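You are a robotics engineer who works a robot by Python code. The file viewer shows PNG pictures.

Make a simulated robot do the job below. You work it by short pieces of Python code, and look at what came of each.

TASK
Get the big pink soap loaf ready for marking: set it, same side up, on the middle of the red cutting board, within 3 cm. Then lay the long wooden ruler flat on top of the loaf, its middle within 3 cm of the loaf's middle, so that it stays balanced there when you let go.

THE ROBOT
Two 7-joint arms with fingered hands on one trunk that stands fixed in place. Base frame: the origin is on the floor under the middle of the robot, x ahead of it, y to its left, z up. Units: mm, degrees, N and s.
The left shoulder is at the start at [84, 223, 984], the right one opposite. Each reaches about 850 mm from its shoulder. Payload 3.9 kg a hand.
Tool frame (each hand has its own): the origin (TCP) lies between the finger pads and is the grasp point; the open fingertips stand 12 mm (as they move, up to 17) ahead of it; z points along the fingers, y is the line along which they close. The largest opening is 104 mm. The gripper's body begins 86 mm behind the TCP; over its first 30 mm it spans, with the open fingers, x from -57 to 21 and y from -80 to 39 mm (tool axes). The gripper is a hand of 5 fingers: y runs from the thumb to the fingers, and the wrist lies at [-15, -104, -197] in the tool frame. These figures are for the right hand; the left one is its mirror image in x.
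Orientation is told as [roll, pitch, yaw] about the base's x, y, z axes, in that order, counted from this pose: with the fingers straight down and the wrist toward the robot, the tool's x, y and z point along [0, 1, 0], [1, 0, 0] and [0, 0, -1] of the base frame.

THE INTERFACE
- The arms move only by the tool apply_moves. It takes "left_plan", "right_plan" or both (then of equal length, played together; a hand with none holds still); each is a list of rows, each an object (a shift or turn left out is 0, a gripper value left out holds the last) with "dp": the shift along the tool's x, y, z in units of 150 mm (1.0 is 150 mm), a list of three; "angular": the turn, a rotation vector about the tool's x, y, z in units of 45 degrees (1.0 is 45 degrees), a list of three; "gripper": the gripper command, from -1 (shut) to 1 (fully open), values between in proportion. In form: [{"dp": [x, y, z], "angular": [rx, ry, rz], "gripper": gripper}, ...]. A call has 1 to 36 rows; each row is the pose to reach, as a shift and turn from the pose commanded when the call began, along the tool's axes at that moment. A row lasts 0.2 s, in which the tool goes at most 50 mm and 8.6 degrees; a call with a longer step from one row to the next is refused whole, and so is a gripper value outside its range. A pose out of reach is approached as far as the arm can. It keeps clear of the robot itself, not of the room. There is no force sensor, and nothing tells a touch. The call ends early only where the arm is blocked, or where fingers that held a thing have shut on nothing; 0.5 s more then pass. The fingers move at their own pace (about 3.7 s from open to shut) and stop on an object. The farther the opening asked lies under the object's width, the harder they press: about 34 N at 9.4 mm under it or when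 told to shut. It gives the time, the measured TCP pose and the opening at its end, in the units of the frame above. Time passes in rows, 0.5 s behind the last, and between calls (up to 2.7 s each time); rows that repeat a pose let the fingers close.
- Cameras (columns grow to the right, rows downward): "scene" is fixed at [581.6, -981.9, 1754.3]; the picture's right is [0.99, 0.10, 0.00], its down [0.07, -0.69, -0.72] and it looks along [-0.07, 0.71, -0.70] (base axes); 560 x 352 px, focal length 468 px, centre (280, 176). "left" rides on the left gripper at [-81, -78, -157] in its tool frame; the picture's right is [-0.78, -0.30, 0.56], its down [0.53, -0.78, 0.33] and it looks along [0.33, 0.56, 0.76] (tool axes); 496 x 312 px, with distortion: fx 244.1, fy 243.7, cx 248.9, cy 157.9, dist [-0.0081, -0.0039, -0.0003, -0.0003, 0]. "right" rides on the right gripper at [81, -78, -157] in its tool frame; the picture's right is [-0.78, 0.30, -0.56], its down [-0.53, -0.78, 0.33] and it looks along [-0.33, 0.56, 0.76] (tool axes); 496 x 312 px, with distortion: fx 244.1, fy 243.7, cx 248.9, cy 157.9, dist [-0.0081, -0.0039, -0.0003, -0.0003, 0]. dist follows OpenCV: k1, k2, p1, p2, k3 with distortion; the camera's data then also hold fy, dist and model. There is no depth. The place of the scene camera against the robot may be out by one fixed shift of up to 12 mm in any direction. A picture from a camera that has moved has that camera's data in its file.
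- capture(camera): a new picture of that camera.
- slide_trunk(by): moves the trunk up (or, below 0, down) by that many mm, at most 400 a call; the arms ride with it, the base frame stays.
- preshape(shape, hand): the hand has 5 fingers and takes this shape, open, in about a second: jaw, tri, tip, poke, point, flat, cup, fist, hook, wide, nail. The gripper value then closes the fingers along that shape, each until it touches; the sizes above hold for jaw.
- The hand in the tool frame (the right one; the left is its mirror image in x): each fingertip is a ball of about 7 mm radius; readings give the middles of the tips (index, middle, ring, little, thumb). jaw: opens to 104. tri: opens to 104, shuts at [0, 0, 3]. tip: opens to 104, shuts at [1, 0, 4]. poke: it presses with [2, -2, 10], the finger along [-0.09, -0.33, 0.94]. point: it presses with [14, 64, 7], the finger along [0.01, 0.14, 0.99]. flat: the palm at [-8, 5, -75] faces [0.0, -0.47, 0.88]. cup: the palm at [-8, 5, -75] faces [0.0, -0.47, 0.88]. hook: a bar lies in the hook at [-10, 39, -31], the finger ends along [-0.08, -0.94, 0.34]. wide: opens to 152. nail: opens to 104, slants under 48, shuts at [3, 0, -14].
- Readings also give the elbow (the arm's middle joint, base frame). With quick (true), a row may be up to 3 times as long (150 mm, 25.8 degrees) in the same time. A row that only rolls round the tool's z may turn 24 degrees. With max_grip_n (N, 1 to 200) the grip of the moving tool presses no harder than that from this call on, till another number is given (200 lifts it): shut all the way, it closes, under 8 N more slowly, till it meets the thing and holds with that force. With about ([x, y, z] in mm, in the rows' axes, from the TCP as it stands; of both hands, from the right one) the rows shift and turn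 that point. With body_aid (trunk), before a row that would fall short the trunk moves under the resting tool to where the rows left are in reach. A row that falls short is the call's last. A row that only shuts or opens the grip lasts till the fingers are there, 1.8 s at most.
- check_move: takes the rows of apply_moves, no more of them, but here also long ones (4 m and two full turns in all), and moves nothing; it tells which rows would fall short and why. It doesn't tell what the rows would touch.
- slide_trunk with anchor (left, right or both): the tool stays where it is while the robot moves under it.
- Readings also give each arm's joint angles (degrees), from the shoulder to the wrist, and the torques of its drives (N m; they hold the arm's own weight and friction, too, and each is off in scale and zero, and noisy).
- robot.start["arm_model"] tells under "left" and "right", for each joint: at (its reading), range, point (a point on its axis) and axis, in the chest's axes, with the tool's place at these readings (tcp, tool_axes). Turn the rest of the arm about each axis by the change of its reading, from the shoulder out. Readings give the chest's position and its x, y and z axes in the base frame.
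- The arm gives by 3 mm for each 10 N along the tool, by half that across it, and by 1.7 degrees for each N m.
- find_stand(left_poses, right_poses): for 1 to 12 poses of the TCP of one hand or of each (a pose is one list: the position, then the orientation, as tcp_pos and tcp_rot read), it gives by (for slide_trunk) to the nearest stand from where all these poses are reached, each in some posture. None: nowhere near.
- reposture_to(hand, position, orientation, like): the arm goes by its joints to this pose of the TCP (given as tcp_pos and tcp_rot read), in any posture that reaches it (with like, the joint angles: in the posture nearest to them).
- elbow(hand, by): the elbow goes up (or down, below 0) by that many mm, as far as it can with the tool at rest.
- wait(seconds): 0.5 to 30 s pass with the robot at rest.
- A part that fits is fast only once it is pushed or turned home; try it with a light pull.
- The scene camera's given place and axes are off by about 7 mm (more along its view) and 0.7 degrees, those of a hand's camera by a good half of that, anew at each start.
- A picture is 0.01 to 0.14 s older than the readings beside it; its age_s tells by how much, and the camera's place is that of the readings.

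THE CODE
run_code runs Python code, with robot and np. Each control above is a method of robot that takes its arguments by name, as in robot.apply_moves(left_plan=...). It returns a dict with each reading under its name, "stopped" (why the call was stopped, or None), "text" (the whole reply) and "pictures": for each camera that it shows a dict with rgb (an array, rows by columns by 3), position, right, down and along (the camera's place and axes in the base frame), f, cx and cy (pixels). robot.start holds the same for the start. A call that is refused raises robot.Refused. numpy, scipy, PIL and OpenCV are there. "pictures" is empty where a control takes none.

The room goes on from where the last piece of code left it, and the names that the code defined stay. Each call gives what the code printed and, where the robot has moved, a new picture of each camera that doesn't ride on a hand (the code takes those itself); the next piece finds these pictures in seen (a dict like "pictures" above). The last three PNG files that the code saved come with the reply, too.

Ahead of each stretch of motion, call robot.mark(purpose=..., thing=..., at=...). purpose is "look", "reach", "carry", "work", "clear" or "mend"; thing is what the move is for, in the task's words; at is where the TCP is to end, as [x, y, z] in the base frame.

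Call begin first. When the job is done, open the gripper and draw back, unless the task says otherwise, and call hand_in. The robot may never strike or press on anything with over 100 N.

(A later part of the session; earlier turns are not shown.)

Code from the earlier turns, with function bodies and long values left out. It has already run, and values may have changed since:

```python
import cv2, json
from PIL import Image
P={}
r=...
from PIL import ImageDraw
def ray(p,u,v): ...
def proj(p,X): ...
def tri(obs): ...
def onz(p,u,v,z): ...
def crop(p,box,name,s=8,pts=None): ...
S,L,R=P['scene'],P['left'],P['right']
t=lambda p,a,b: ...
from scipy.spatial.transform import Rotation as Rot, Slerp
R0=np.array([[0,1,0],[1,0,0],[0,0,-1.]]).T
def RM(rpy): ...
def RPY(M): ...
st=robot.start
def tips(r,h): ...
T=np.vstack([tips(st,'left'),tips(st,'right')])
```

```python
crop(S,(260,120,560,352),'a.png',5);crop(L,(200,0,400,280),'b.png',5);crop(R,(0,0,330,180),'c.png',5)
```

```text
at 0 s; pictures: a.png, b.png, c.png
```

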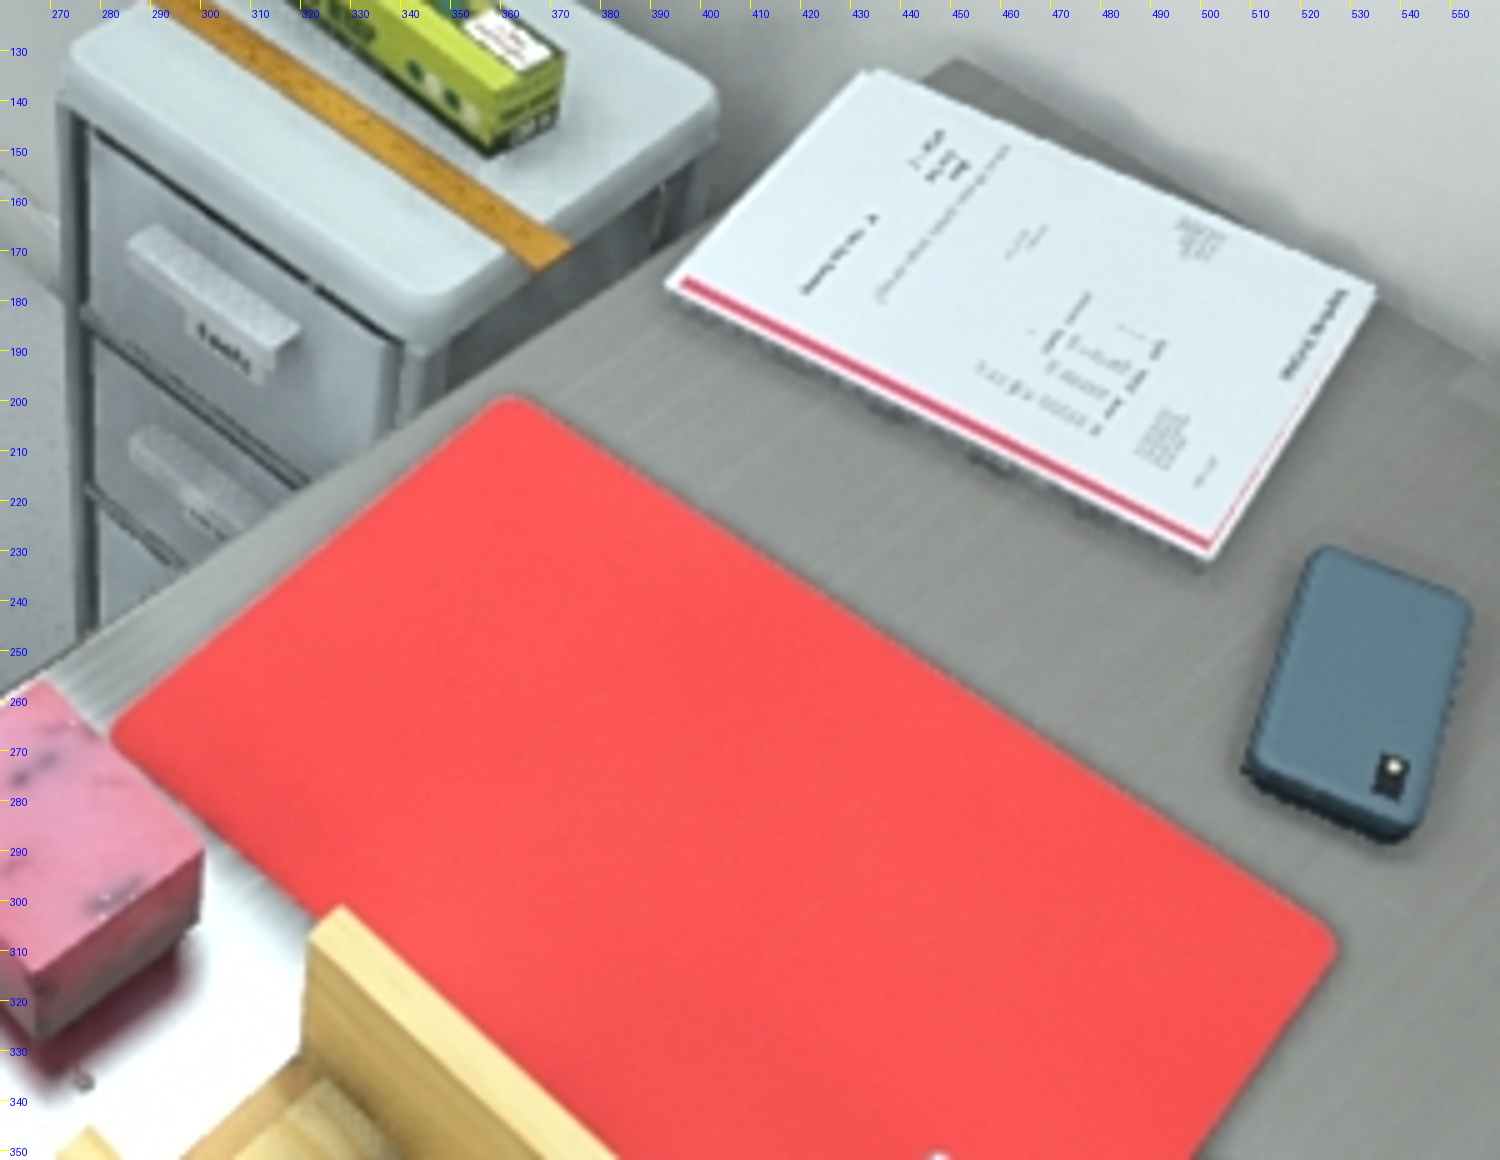

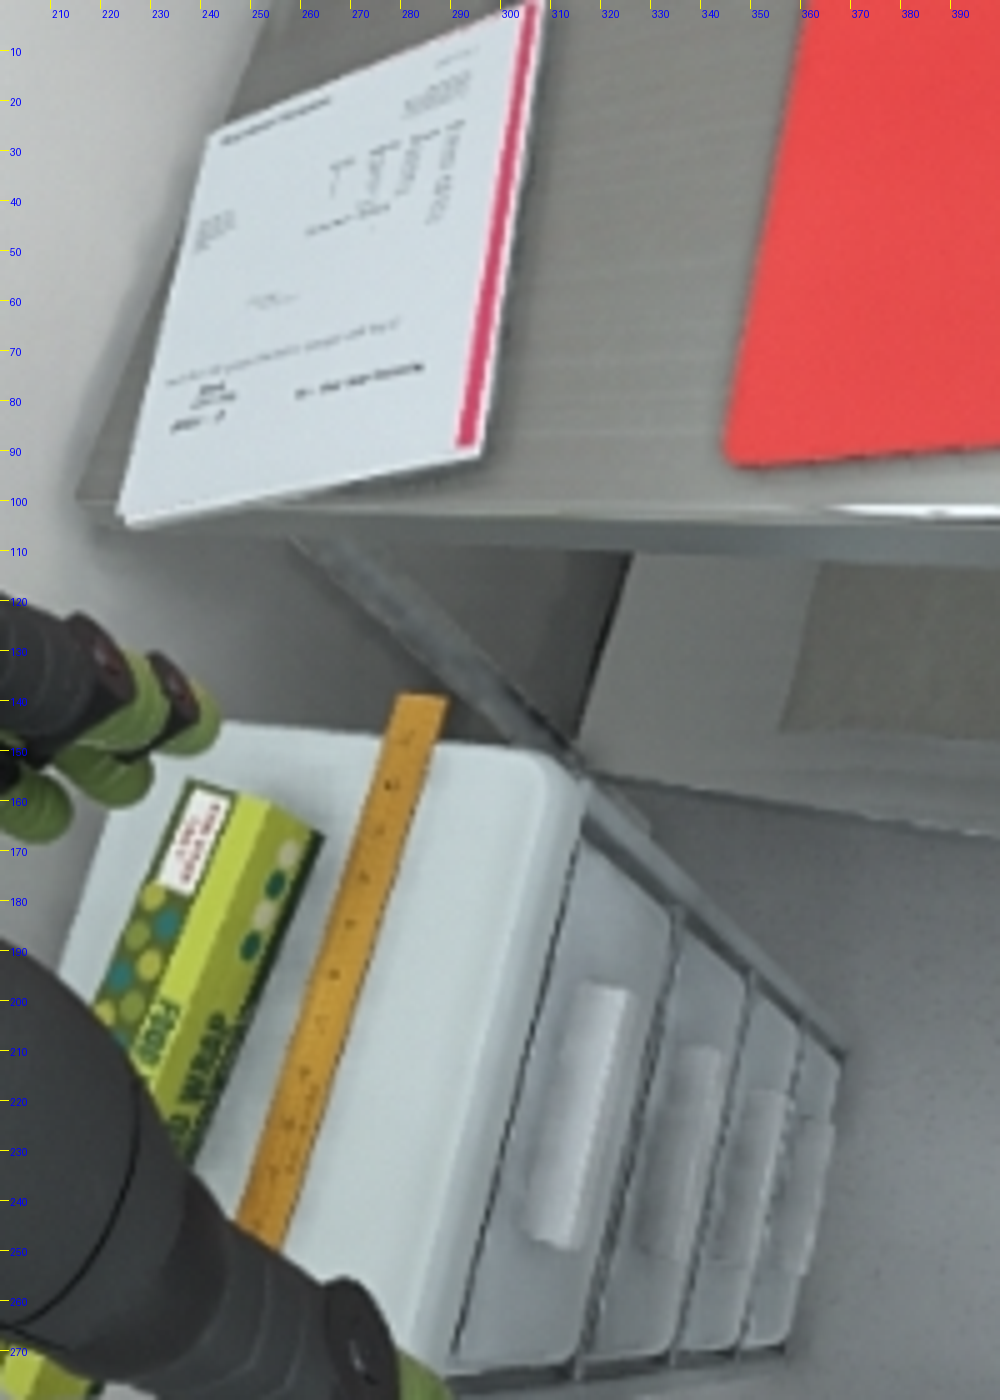

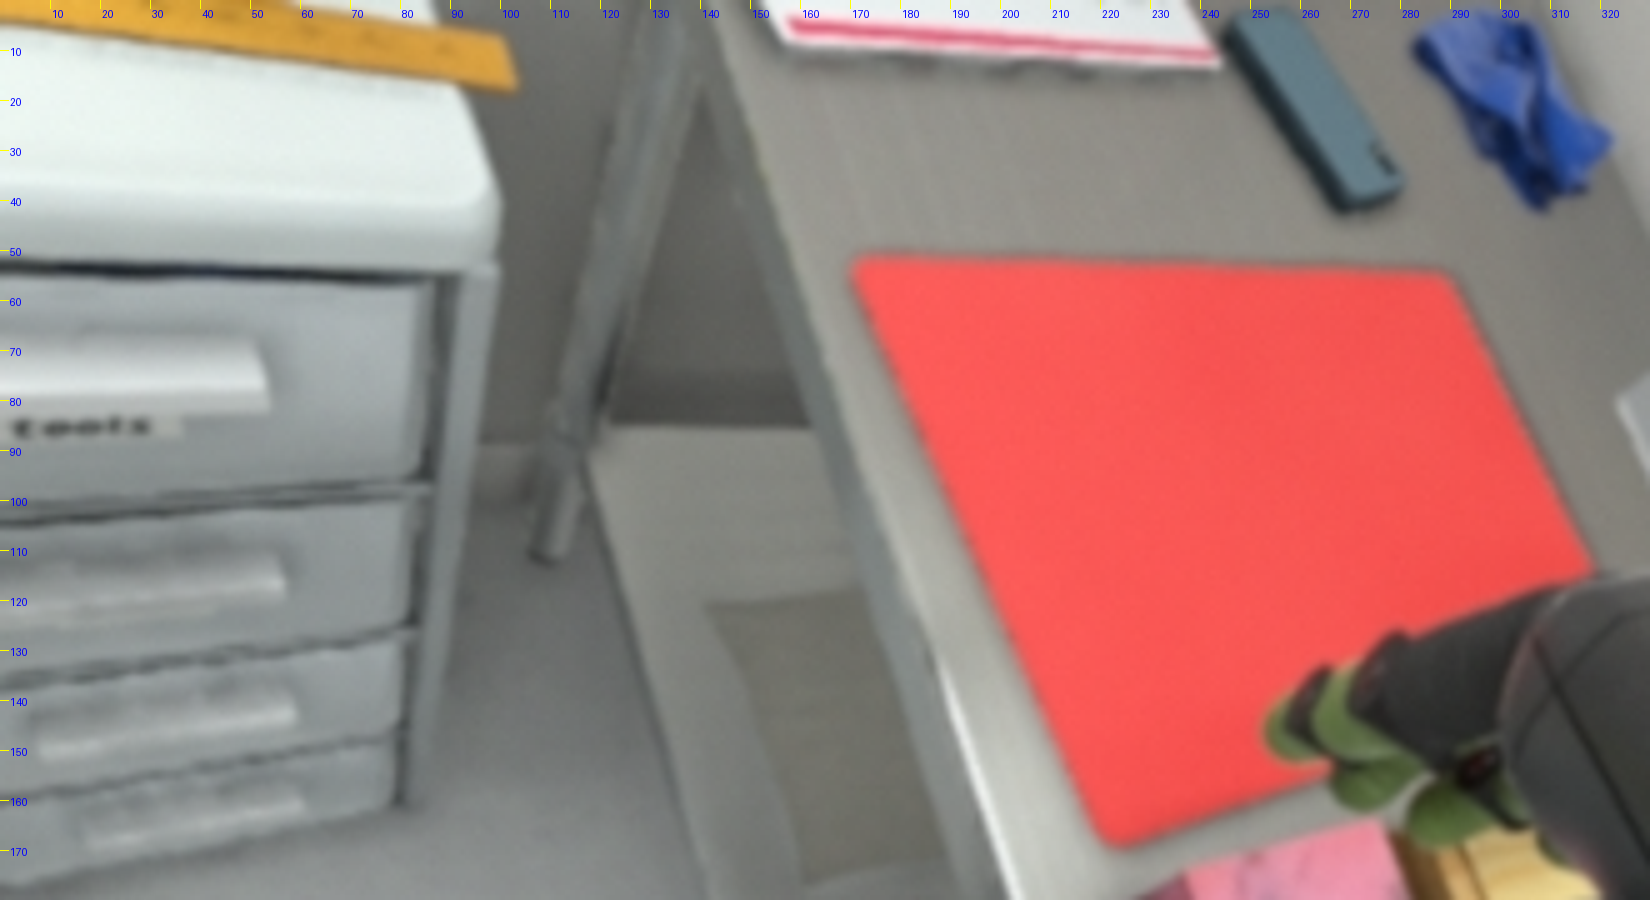

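```python
from scipy.optimize import least_squares
V={'S':('scene',S),'L':('left',L),'R':('right',R)}
OBS={
'bNL':{'S':(362,196.8),'L':(344.3,93.4),'R':(168.8,50.8)},
'bNR':{'S':(280,266.8),'R':(221.5,171)},
'bFL':{'S':(529.8,307.5),'R':(289.7,54.5)},
'rA':{'S':(367.6,174.3),'L':(289.6,139.3),'R':(103.8,18)},
'rB':{'S':(374.7,169),'L':(279.7,138.6),'R':(100.3,7.3)},
'str0':{'S':(396.5,176),'L':(293,89),'R':(157.6,4.8)},
'str1':{'S':(502,229),'L':(306.5,0.2),'R':(243,11.2)},
'papFL':{'S':(535.2,177.5),'L':(241.3,27.2)},
'tabC':{'S':(451,131.2),'L':(215,99.5)},
'dot1':{'S':(342.9,134),'L':(250.1,189.2)},
'dot2':{'S':(350.4,139.8),'L':(255,176.9)},
'boxB':{'S':(357.6,151.8),'L':(264.9,167)},
'boxT':{'S':(373.2,130.4),'L':(237.5,155.6)},
'boxT2':{'S':(295.8,89.7),'L':(205,281.3)},
'boxT3':{'S':(309.8,84),'L':(190,268.3)},
'l0':{'S':(268.8,255.3),'R':(236.7,174.3)},
'l1':{'S':(235.9,278.5),'R':(252.5,218.6)},
'l2':{'S':(301,289.3),'R':(275.9,163.6)},
'l1b':{'S':(238.3,293.5),'R':(235.5,222)},
'spot':{'S':(264,275.6),'R':(256.8,188.6)},
'drop':{'S':(234.8,304),'R':(246,228.5)},
'pcam':{'S':(538.2,275),'R':(276.6,31.5)},
'cloth':{'L':(356,146),'R':(140.5,120.6)},
}
KN=[('S',T[4],(239.5,58.6)),('S',T[0],(290.1,62.4)),('S',T[9],(163.8,155.7)),('S',T[7],(222.3,168.2)),
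('L',T[0],(236.7,143.8)),('L',T[1],(223.5,154.3)),('L',T[2],(207,161.2)),('L',T[4],(279,285.5)),
('R',T[5],(259.7,145)),('R',T[6],(273,154.7)),('R',T[7],(288.5,162.3)),('R',T[9],(221.3,281.5))]
CI={'scene':0,'left':1,'right':2}
def corr(p,c):
    M=np.array([p['right'],p['down'],p['along']]).T
    M2=M@Rot.from_rotvec(np.radians(c[3:])).as_matrix()
    q=dict(p);q['position']=p['position']+M@c[:3];q['right'],q['down'],q['along']=M2.T
    return q
def BA(extra=None,show=True):
    global CAL,X
    names=list(OBS)
    x0=np.concatenate([np.zeros(18)]+[tri([(V[v][1],*uv) for v,uv in OBS[n].items()])[0] for n in names])
    sig=np.array([8,8,10,.6,.6,.6]+[2.5,2.5,3.5,.35,.35,.35]*2)
    def f(x):
        C={v:corr(p,x[6*CI[c]:6*CI[c]+6]) for v,(c,p) in V.items()}
        res=[x[:18]/sig]
        XX={n:x[18+3*i:21+3*i] for i,n in enumerate(names)}
        for n in names:
            for v,uv in OBS[n].items(): res.append((proj(C[v],XX[n])[0]-uv)/.5)
        for v,Xk,uv in KN: res.append((proj(C[v],Xk)[0]-uv)/1.0)
        if extra: res.append(np.array(extra(XX)))
        return np.concatenate(res)
    s=least_squares(f,x0,loss='soft_l1',x_scale='jac')
    CAL=s.x[:18].reshape(3,6);X={n:s.x[18+3*i:21+3*i] for i,n in enumerate(names)}
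    print(CAL.round(2),s.cost)
    if show:
      for n in names: print(n,X[n].round(1),{v:(proj(cam(v),X[n])[0]-uv).round(1).tolist() for v,uv in OBS[n].items()})
      print([(v,(proj(cam(v),Xk)[0]-uv).round(1).tolist()) for v,Xk,uv in KN])
def cam(v): return corr(V[v][1],CAL[CI[V[v][0]]])
ex=lambda X:[(X['bNL'][2]-X['bNR'][2]),(X['bNL'][2]-X['bFL'][2]),X['l0'][2]-X['l1'][2],X['l0'][2]-X['l2'][2],X['boxT'][2]-X['boxT2'][2],X['boxT'][2]-X['boxT3'][2]]
BA(ex)
Sc=cam('S')
zr=X['rA'][2]
print('ruler other end',onz(Sc,265.3,103.3,zr),onz(Sc,272.3,99.6,zr))
print('loaf 4th',onz(Sc,266.6,314.3,X['l0'][2]))
print('cab',[onz(Sc,*uv,zr-4) for uv in [(272,130),(345.5,181),(405,137),(331,95),(288,119.5),(297,115)]])
```

```text
[[-1.15  3.78  7.83 -0.49 -0.82  0.43]
 [-0.26  0.11  1.04  0.09  0.26  0.33]
 [-0.48  0.81 -1.24  0.34 -0.03 -0.09]] 11.233470061674439
bNL [ 685.1 -170.3  882.3] {'S': [-0.4, 0.8], 'L': [-0.6, -0.3], 'R': [-0.1, 0.1]}
bNR [ 503.4 -394.1  882. ] {'S': [-0.3, 0.0], 'R': [0.1, -0.3]}
bFL [1018.1 -443.   882.2] {'S': [-0.1, 0.1], 'R': [0.0, -0.1]}
rA [712.6 -12.  812.3] {'S': [0.2, -0.2], 'L': [0.2, 0.0], 'R': [-0.1, 0.1]}
rB [732.7  10.  812.5] {'S': [0.0, 0.1], 'L': [0.1, -0.2], 'R': [-0.2, -0.1]}
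str0 [775.6 -90.2 887.6] {'S': [0.0, -0.1], 'L': [0.0, 0.1], 'R': [0.1, -0.0]}
str1 [1005.4 -245.6  888.2] {'S': [-0.0, 0.1], 'L': [0.0, -0.1], 'R': [-0.1, -0.2]}
papFL [1129.4  -61.5  886.3] {'S': [0.1, -0.2], 'L': [0.3, 0.1]}
tabC [946.6 119.8 878.1] {'S': [0.0, -0.0], 'L': [0.0, 0.0]}
dot1 [638.9 132.1 835.2] {'S': [0.0, -0.0], 'L': [0.0, 0.0]}
dot2 [661.6 107.4 834.8] {'S': [0.0, -0.0], 'L': [0.0, 0.0]}
boxB [684.7  80.8 811.8] {'S': [-0.1, 0.1], 'L': [-0.1, -0.0]}
boxT [725.5 117.9 866.8] {'S': [0.0, 0.0], 'L': [0.0, 0.0]}
boxT2 [480.4 306.7 866.8] {'S': [-0.1, 0.1], 'L': [-0.1, -0.1]}
boxT3 [524.4 345.4 866.7] {'S': [-0.0, -0.1], 'L': [0.1, -0.0]}
l0 [ 482.3 -405.7  937.5] {'S': [-0.1, 0.2], 'R': [-0.1, -0.2]}
l1 [ 422.7 -467.4  936.9] {'S': [-0.3, -0.1], 'R': [0.2, -0.2]}
l2 [ 556.4 -480.   937.8] {'S': [0.3, -0.0], 'R': [-0.2, 0.4]}
l1b [ 423.6 -466.   877.9] {'S': [0.1, -0.0], 'R': [0.0, 0.1]}
spot [ 479.3 -455.7  937.8] {'S': [0.1, -0.1], 'R': [0.0, 0.2]}
drop [ 421.3 -492.2  880.2] {'S': [0.3, -0.1], 'R': [0.0, 0.3]}
pcam [1052.7 -366.8  889.5] {'S': [0.0, -0.0], 'R': [-0.0, 0.1]}
cloth [ 849.9 -150.4  272.1] {'L': [-0.0, 0.2], 'R': [0.2, -0.1]}
[('S', [0.2, -0.6]), ('S', [-0.2, 0.1]), ('S', [0.8, -0.3]), ('S', [-0.2, 0.3]), ('L', [1.1, 0.1]), ('L', [-0.4, -0.5]), ('L', [-0.1, 1.0]), ('L', [-0.2, 0.1]), ('R', [0.1, 0.2]), ('R', [0.5, 0.4]), ('R', [0.6, 0.5]), ('R', [-0.8, -0.9])]
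ruler other end [379.  299.  812.3] [400.  322.1 812.3]
loaf 4th [ 495.1 -540.2  937.5]
cab [array([417.7, 165. , 808.3]), array([650.3, -41.5, 808.3]), array([831.4, 167.1, 808.3]), array([597.5, 371.6, 808.3]), array([463. , 222.9, 808.3]), array([490.1, 249.2, 808.3])]
at 0 s; pictures: none, as the robot has not moved
```

```python
Rc=cam('R');Lc=cam('L')
b=onz(Rc,257.5,300.5,878);print('white box foot',b)
for z in (930,950,970,990,1010): print(z,onz(Rc,305,307.5,z),onz(Sc,173.3,331.5,z),onz(Sc,220.3,327,z),onz(Rc,325,251.7,z),onz(Rc,355,311.5,z))
print('wood',[onz(Sc,320,330.5,z) for z in (878,893)],[onz(Sc,321.8,306.8,z) for z in (950,970,990)],[onz(Sc,328.3,300.7,z) for z in (950,970,990)],onz(Sc,383.5,351.5,975))
print('table edge',onz(Sc,220,286,878),onz(Sc,400,166,878))
def rows_to(cur,poses,grips=None):
    p0,M0=cur;out=[]
    for i,(p,M) in enumerate(poses):
        row={'dp':(M0.T@(np.array(p)-p0)/150).tolist(),'angular':(np.degrees(Rot.from_matrix(M0.T@M).as_rotvec())/45).tolist()}
        if grips is not None and grips[i] is not None: row['gripper']=float(grips[i])
        out.append(row)
    return out
cur={h:(np.array(st[h+'_tcp_pos']),RM(st[h+'_tcp_rot'])) for h in ('left','right')}
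def chk(h,lst):
    r=robot.check_move(**{h+'_plan':rows_to(cur[h],[(p,RM(o) if np.ndim(o)==1 else o) for p,o in lst])});print(r['text']);return r
r=chk('right',[([489,-473,1030],[0,0,45]),([489,-473,915],[0,0,45]),([510,-440,980],[0,0,45]),([761,-418,960],[0,0,0]),([761,-418,919],[0,0,0])])
print(r.keys())
for y in (50,20,-39):
    chk('right',[([489,-473,1030],[0,0,45]),([489,-473,915],[0,0,45]),([510,-440,980],[0,0,45]),([761,-418,960],[0,0,y]),([761,-418,919],[0,0,y]),([761,-418,1020],[0,0,y])])
    print(robot.find_stand(right_poses=[[489,-473,915,0,0,45],[761,-418,919,0,0,y],[761,-418,1000,0,0,y]])['text'])
```

```text
white box foot [ 311.6 -564.3  878. ]
930 [ 326.6 -633.6  930. ] [ 325.7 -588.   930. ] [ 411.3 -570.5  930. ] [ 444.6 -666.2  930. ] [ 361.5 -776.8  930. ]
950 [ 322.9 -613.6  950. ] [ 332.  -597.6  950. ] [ 415.4 -580.5  950. ] [ 434.6 -644.4  950. ] [ 356.  -749.2  950. ]
970 [ 319.2 -593.7  970. ] [ 338.2 -607.1  970. ] [ 419.6 -590.5  970. ] [ 424.7 -622.7  970. ] [ 350.4 -721.6  970. ]
990 [ 315.5 -573.7  990. ] [ 344.4 -616.7  990. ] [ 423.7 -600.5  990. ] [ 414.7 -601.   990. ] [ 344.9 -694.   990. ]
1010 [ 311.8 -553.7 1010. ] [ 350.7 -626.3 1010. ] [ 427.8 -610.5 1010. ] [ 404.7 -579.3 1010. ] [ 339.3 -666.4 1010. ]
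wood [array([ 598.3, -532.3,  878. ]), array([ 598., -540.,  893.])] [array([ 598. , -521.4,  950. ]), array([ 597.6, -532.9,  970. ]), array([ 597.1, -544.4,  990. ])] [array([ 609.7, -507.3,  950. ]), array([ 609. , -519.2,  970. ]), array([ 608.2, -531. ,  990. ])] [ 704.9 -609.5  975. ]
table edge [ 381.4 -452.   878. ] [789.7 -41.1 878. ]
every row is in reach
right fingertips at the last pose, as now bent (base frame): [[817.0, -410.0, 918.0], [818.0, -427.0, 917.0], [818.0, -444.0, 921.0], [816.0, -459.0, 940.0], [700.0, -416.0, 919.0]]
dict_keys(['stopped', 'text', 'every row is in reach', 'right fingertips at the last pose, as now bent (base frame)', 'pictures'])
right hand would fall short: row 4, 5, 6 (row 4: the arm is stretched; short by 86.0 mm and 2.0 degrees; no clear posture reaches the last pose from here; with body_aid the robot looks for a place from which the rows are in reach)
right fingertips at the last pose, as now bent (base frame): [[791.0, -368.0, 1019.0], [805.0, -378.0, 1018.0], [818.0, -389.0, 1022.0], [828.0, -400.0, 1041.0], [721.0, -461.0, 1020.0]]
by: None
right hand would fall short: row 4, 5, 6 (row 4: the arm is stretched; short by 35.0 mm and 4.0 degrees; no clear posture reaches the last pose from here; it does with the tool turned by [-13.0, -27.0, 0.0] degrees about the base axes; with body_aid the robot looks for a place from which the rows are in reach)
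right fingertips at the last pose, as now bent (base frame): [[811.0, -391.0, 1019.0], [818.0, -406.0, 1018.0], [824.0, -422.0, 1022.0], [827.0, -437.0, 1041.0], [703.0, -436.0, 1020.0]]
by: None
right hand would fall short: row 6 (row 6: the arm is stretched; short by 43.0 mm and 0.0 degrees; no clear posture reaches the last pose from here; it does with the tool turned by [3.0, -30.0, 0.0] degrees about the base axes; with body_aid the robot looks for a place from which the rows are in reach)
right fingertips at the last pose, as now bent (base frame): [[808.0, -448.0, 1019.0], [798.0, -462.0, 1018.0], [787.0, -475.0, 1022.0], [776.0, -485.0, 1041.0], [713.0, -379.0, 1020.0]]
by: None
at 0 s; pictures: scene
```

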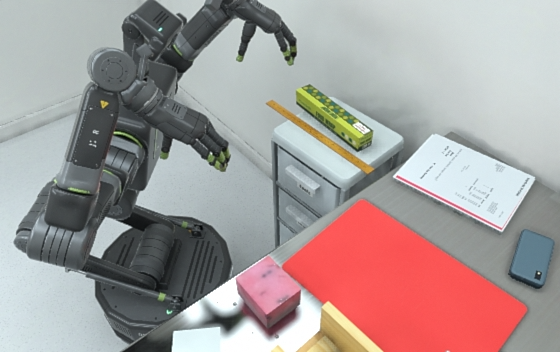

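```python
pre=[([489,-473,1000],[0,0,45]),([489,-473,917],[0,0,45]),([520,-440,955],[0,0,40])]
for y in (5,-10,-25,-39):
    print(y);chk('right',pre+[([640,-400,955],[0,0,(y+45)/2]),([761,-418,921],[0,0,y]),([761,-418,950],[0,0,y]),([761,-418,975],[0,0,y]),([761,-418,1000],[0,0,y]),([860,-445,921],[0,0,y])])
print(robot.find_stand(right_poses=[[430,272,806,0,0,47],[430,272,900,0,0,47],[630,-300,940,0,0,47],[630,-300,990,0,0,47]])['text'])
print(robot.find_stand(left_poses=[[430,272,806,0,0,47],[620,-290,940,0,0,47]])['text'])
print(robot.find_stand(left_poses=[[620,-290,940,0,0,-133]])['text'])
```

```text
5
right hand would fall short: row 6, 7, 8, 9 (row 6: the arm is stretched; short by 10.0 mm and 0.0 degrees; no clear posture reaches the last pose from here; with body_aid the robot looks for a place from which the rows are in reach)
right fingertips at the last pose, as now bent (base frame): [[915.0, -432.0, 920.0], [918.0, -449.0, 919.0], [919.0, -466.0, 923.0], [918.0, -481.0, 942.0], [799.0, -448.0, 921.0]]
-10
right hand would fall short: row 8, 9 (row 8: the arm is stretched; short by 17.0 mm and 0.0 degrees; no clear posture reaches the last pose from here; with body_aid the robot looks for a place from which the rows are in reach)
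right fingertips at the last pose, as now bent (base frame): [[916.0, -447.0, 920.0], [914.0, -464.0, 919.0], [911.0, -481.0, 923.0], [907.0, -495.0, 942.0], [800.0, -433.0, 921.0]]
-25
right hand would fall short: row 8, 9 (row 8: joint 4 at its end (1 is at the shoulder); short by 5.0 mm and 0.0 degrees; no clear posture reaches the last pose from here; with body_aid the robot looks for a place from which the rows are in reach)
right fingertips at the last pose, as now bent (base frame): [[913.0, -462.0, 920.0], [907.0, -478.0, 919.0], [900.0, -494.0, 923.0], [891.0, -506.0, 942.0], [804.0, -418.0, 921.0]]
-39
right hand would fall short: row 8, 9 (row 8: joint 4 at its end (1 is at the shoulder); short by 18.0 mm and 0.0 degrees; no clear posture reaches the last pose from here; with body_aid the robot looks for a place from which the rows are in reach)
right fingertips at the last pose, as now bent (base frame): [[907.0, -475.0, 920.0], [897.0, -489.0, 919.0], [886.0, -502.0, 923.0], [875.0, -512.0, 942.0], [812.0, -406.0, 921.0]]
by: 0.0
by: None
by: None
at 0 s; pictures: scene
```

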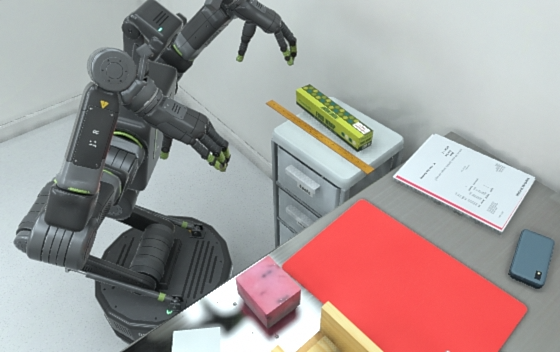

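```python
last=st
def upd(r):
    global last
    last=r
    for h in ('left','right'):
        if h+'_tcp_pos' in r: cur[h]=(np.array(r[h+'_tcp_pos'],float),RM(r[h+'_tcp_rot']))
    return r
def show(r,h='right'):
    print('stopped',r['stopped'],'t',r.get('t'),'chest',r.get('chest position'))
    for k in ('tcp_pos','tcp_rot','opening','fingertips','joint angles','joint torques','elbow'): print(' ',k,np.array(r[h+'_'+k]).tolist())
def path(h,ctrl,n=None,vmax=42,wmax=7.5):
    # Bezier through control poses (pos,rpy), eased in time
    from math import comb
    p0,M0=cur[h]
    C=np.array([np.r_[p0,RPY(M0)]]+[np.r_[p,o] for p,o in ctrl],float);k=len(C)-1
    u=np.linspace(0,1,400);B=np.stack([comb(k,i)*u**i*(1-u)**(k-i) for i in range(k+1)],1)@C
    d=np.diff(B,axis=0);c=np.r_[0,np.cumsum(np.maximum(np.linalg.norm(d[:,:3],axis=1)/vmax,np.linalg.norm(d[:,3:],axis=1)/wmax)+1e-9)]
    a=0.25
    if n is None: n=max(2,int(np.ceil(c[-1]/(1-a))))
    tt=np.arange(1,n+1)/n
    s=np.where(tt<a,tt**2/(2*a),np.where(tt>1-a,(1-a)-(1-tt)**2/(2*a),tt-a/2))/(1-a)
    Q=np.stack([np.interp(s*c[-1],c,B[:,j]) for j in range(6)],1)
    return [(q[:3],RM(q[3:])) for q in Q]
def go(h,poses,grip=None,**kw):
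    g=None if grip is None else ([grip]*len(poses) if np.isscalar(grip) else grip)
    r=upd(robot.apply_moves(**{h+'_plan':rows_to(cur[h],poses,g)},**kw));show(r,h);return r
def snap(c,name):
    p=robot.capture(camera=c)['pictures'][c];V[name]=(c,p);return cam(name)
LT=np.array([X['l0'],X['l1'],[495.1,-540.2,937.5],X['l2']]);LB=LT*[1,1,0]+[0,0,878]
robot.mark(purpose='reach',thing='big pink soap loaf',at=[486,-470,917])
upd(robot.preshape(shape='wide',hand='right'))
r=go('right',path('right',[([486,-470,1100],[0,0,45]),([486,-470,985],[0,0,45.5])]),grip=0.6)
p=snap('right','R1');crop(p,(0,0,496,312),'a.png',3,np.vstack([LT,LB,tips(r,'right')]))
p=snap('scene','S1');crop(p,(130,130,400,352),'b.png',5,np.vstack([LT,LB,tips(r,'right')]))
```

```text
stopped None t 4.1 chest [47.9, -3.3, 994.0]
  tcp_pos [483.5, -467.4, 987.5]
  tcp_rot [0.0, -0.1, 45.3]
  opening 123.0
  fingertips [[5.8, 67.5, -3.5], [-11.3, 67.6, -1.1], [-28.2, 67.9, -4.8], [-43.0, 66.3, -25.2], [-0.4, -68.2, -3.5]]
  joint angles [133.0, 77.7, -85.7, 79.5, 114.5, -92.9, -35.6]
  joint torques [8.82, -5.53, 5.1, -0.65, 0.49, 0.69, 0.09]
  elbow [164.5, -541.5, 1028.3]
at 4 s; pictures: scene, a.png, b.png
```

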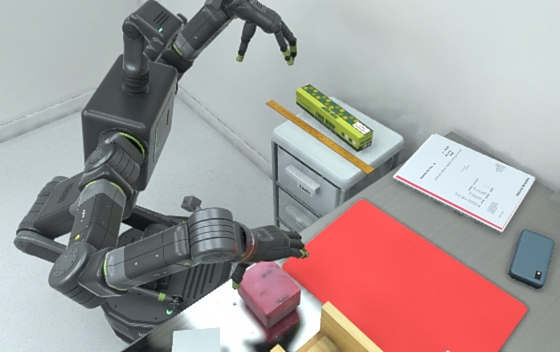

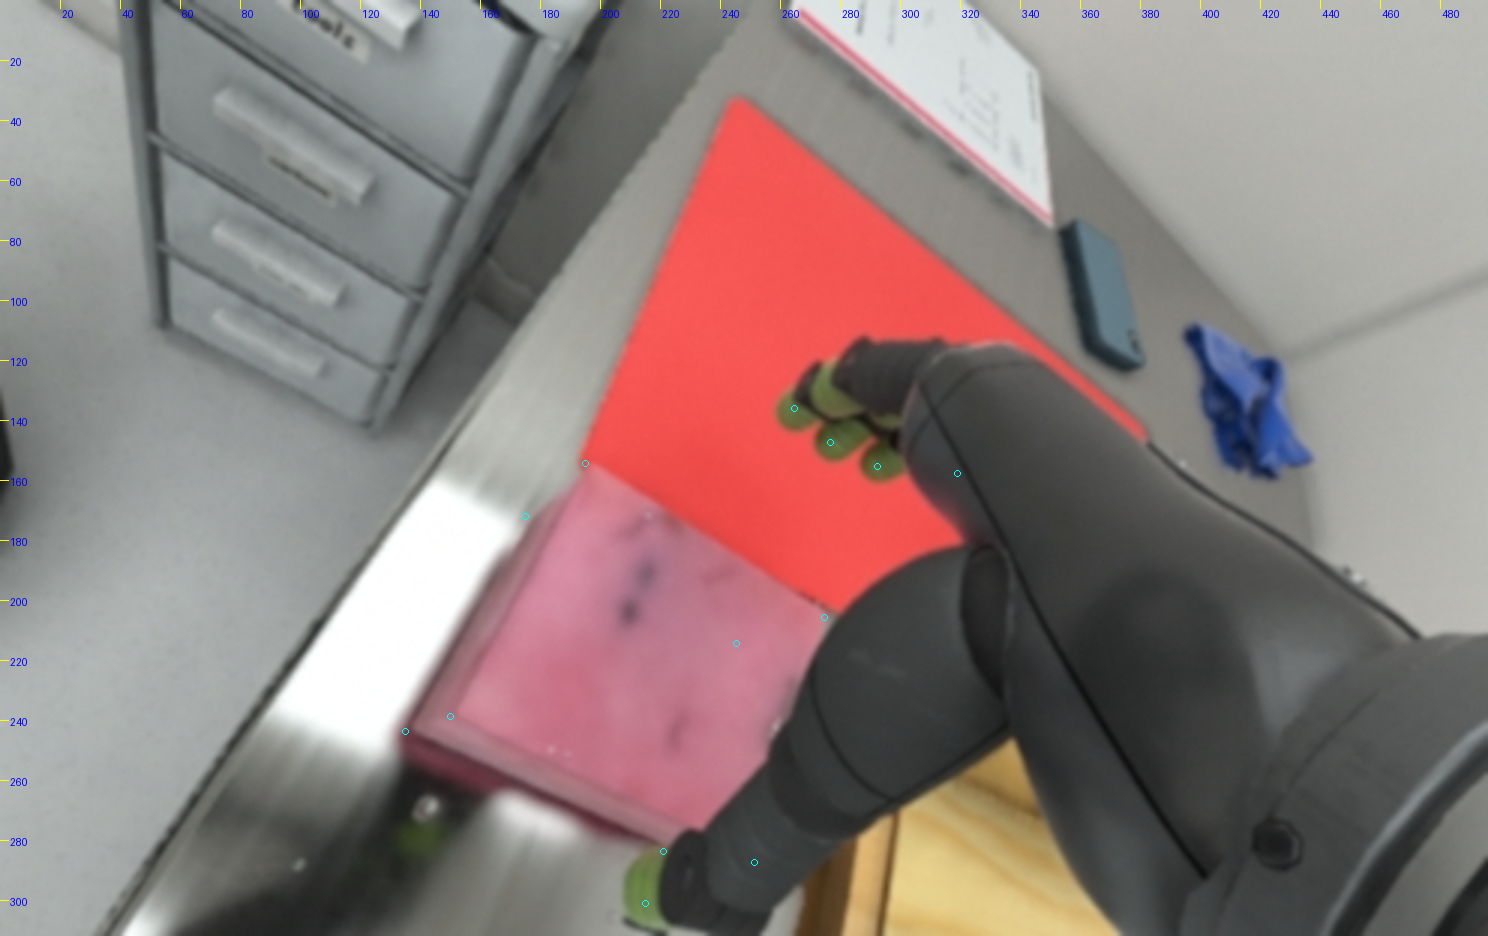

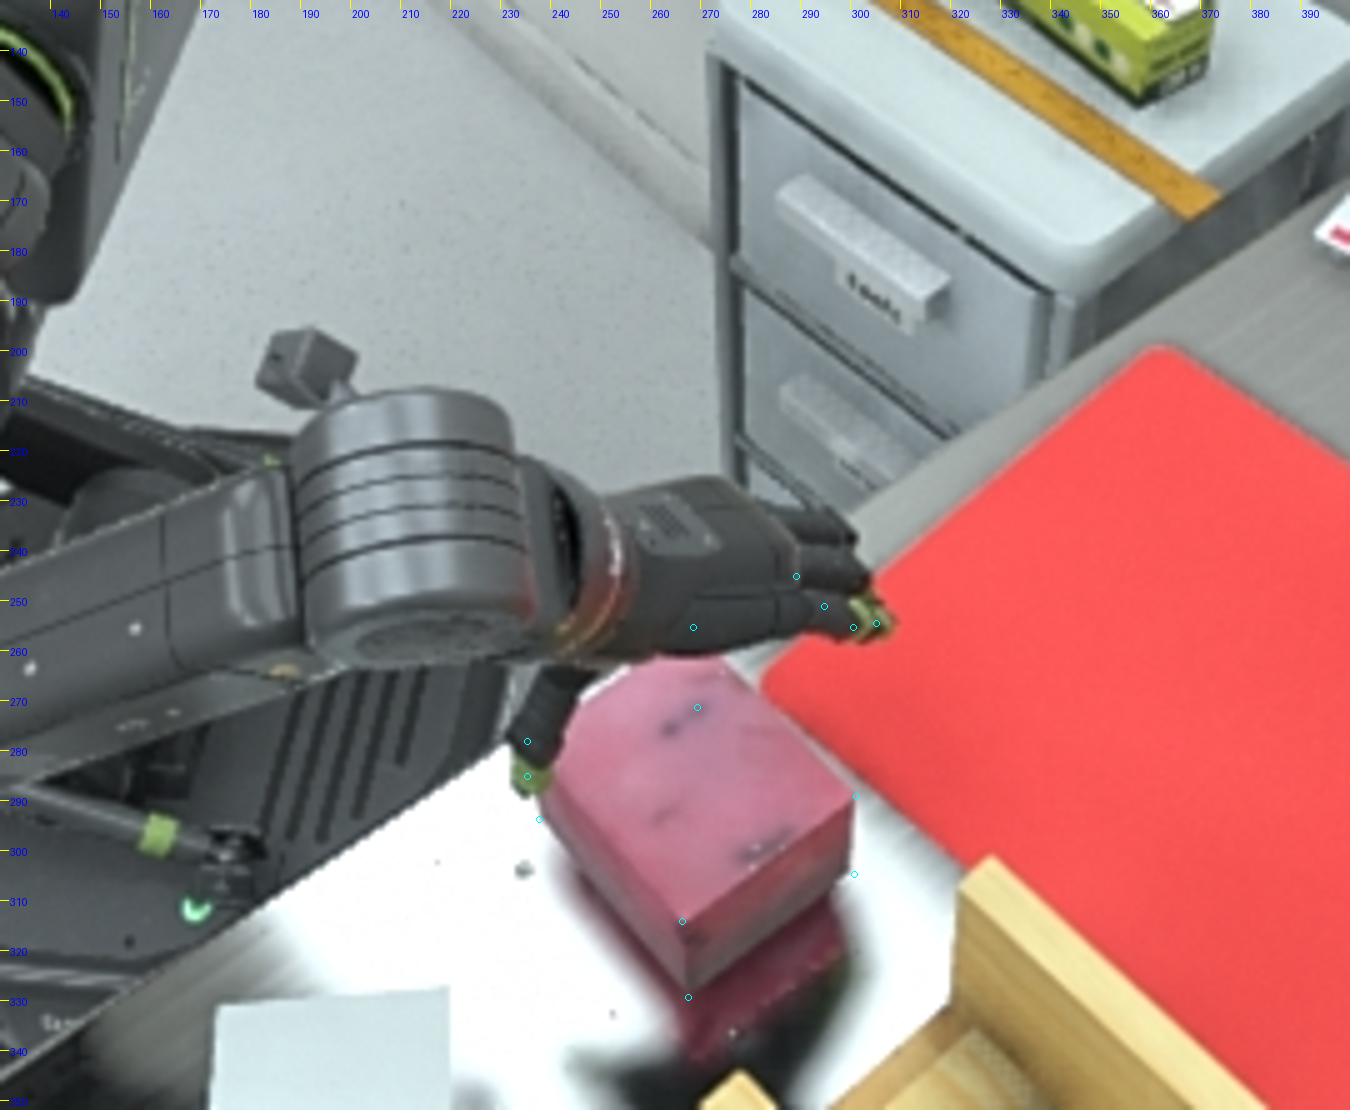

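```python
r=go('right',path('right',[([486.5,-470,915],[0,0,45.5])],vmax=25))
p=snap('right','R2');crop(p,(0,0,496,312),'a.png',3,np.vstack([LT,LB,tips(r,'right')]))
assert r['stopped'] is None and np.linalg.norm(cur['right'][0]-[486.5,-470,915])<7
r=go('right',[cur['right']],grip=-0.3,max_grip_n=30)
p=snap('right','R3');crop(p,(0,0,496,312),'b.png',3,np.vstack([LT,LB,tips(r,'right')]))
p=snap('scene','S3');crop(p,(130,130,400,352),'c.png',5,np.vstack([LT,LB,tips(r,'right')]))
```

```text
stopped None t 5.4 chest [47.8, -3.4, 994.0]
  tcp_pos [486.3, -469.9, 914.3]
  tcp_rot [0.1, -0.1, 45.8]
  opening 123.0
  fingertips [[5.8, 67.5, -3.5], [-11.3, 67.6, -1.1], [-28.2, 67.9, -4.8], [-43.0, 66.3, -25.2], [-0.4, -68.2, -3.5]]
  joint angles [124.3, 83.1, -87.6, 85.5, 115.1, -83.4, -40.0]
  joint torques [7.95, -3.67, 5.6, -0.57, 0.55, 0.76, 0.11]
  elbow [137.4, -547.4, 1003.7]
stopped None t 7.1 chest [47.5, -3.5, 994.0]
  tcp_pos [485.7, -470.8, 915.2]
  tcp_rot [0.0, -0.1, 45.7]
  opening 85.0
  fingertips [[6.1, 49.3, 4.5], [-11.4, 47.8, 3.5], [-28.0, 46.4, -0.4], [-43.5, 59.4, -19.6], [1.7, -50.2, 3.6]]
  joint angles [124.3, 83.1, -87.5, 85.5, 115.0, -83.3, -39.9]
  joint torques [7.49, -4.33, 5.27, -0.01, 0.68, 0.84, 0.07]
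  elbow [137.4, -547.4, 1003.7]
at 7 s; pictures: scene, a.png, b.png, c.png
```

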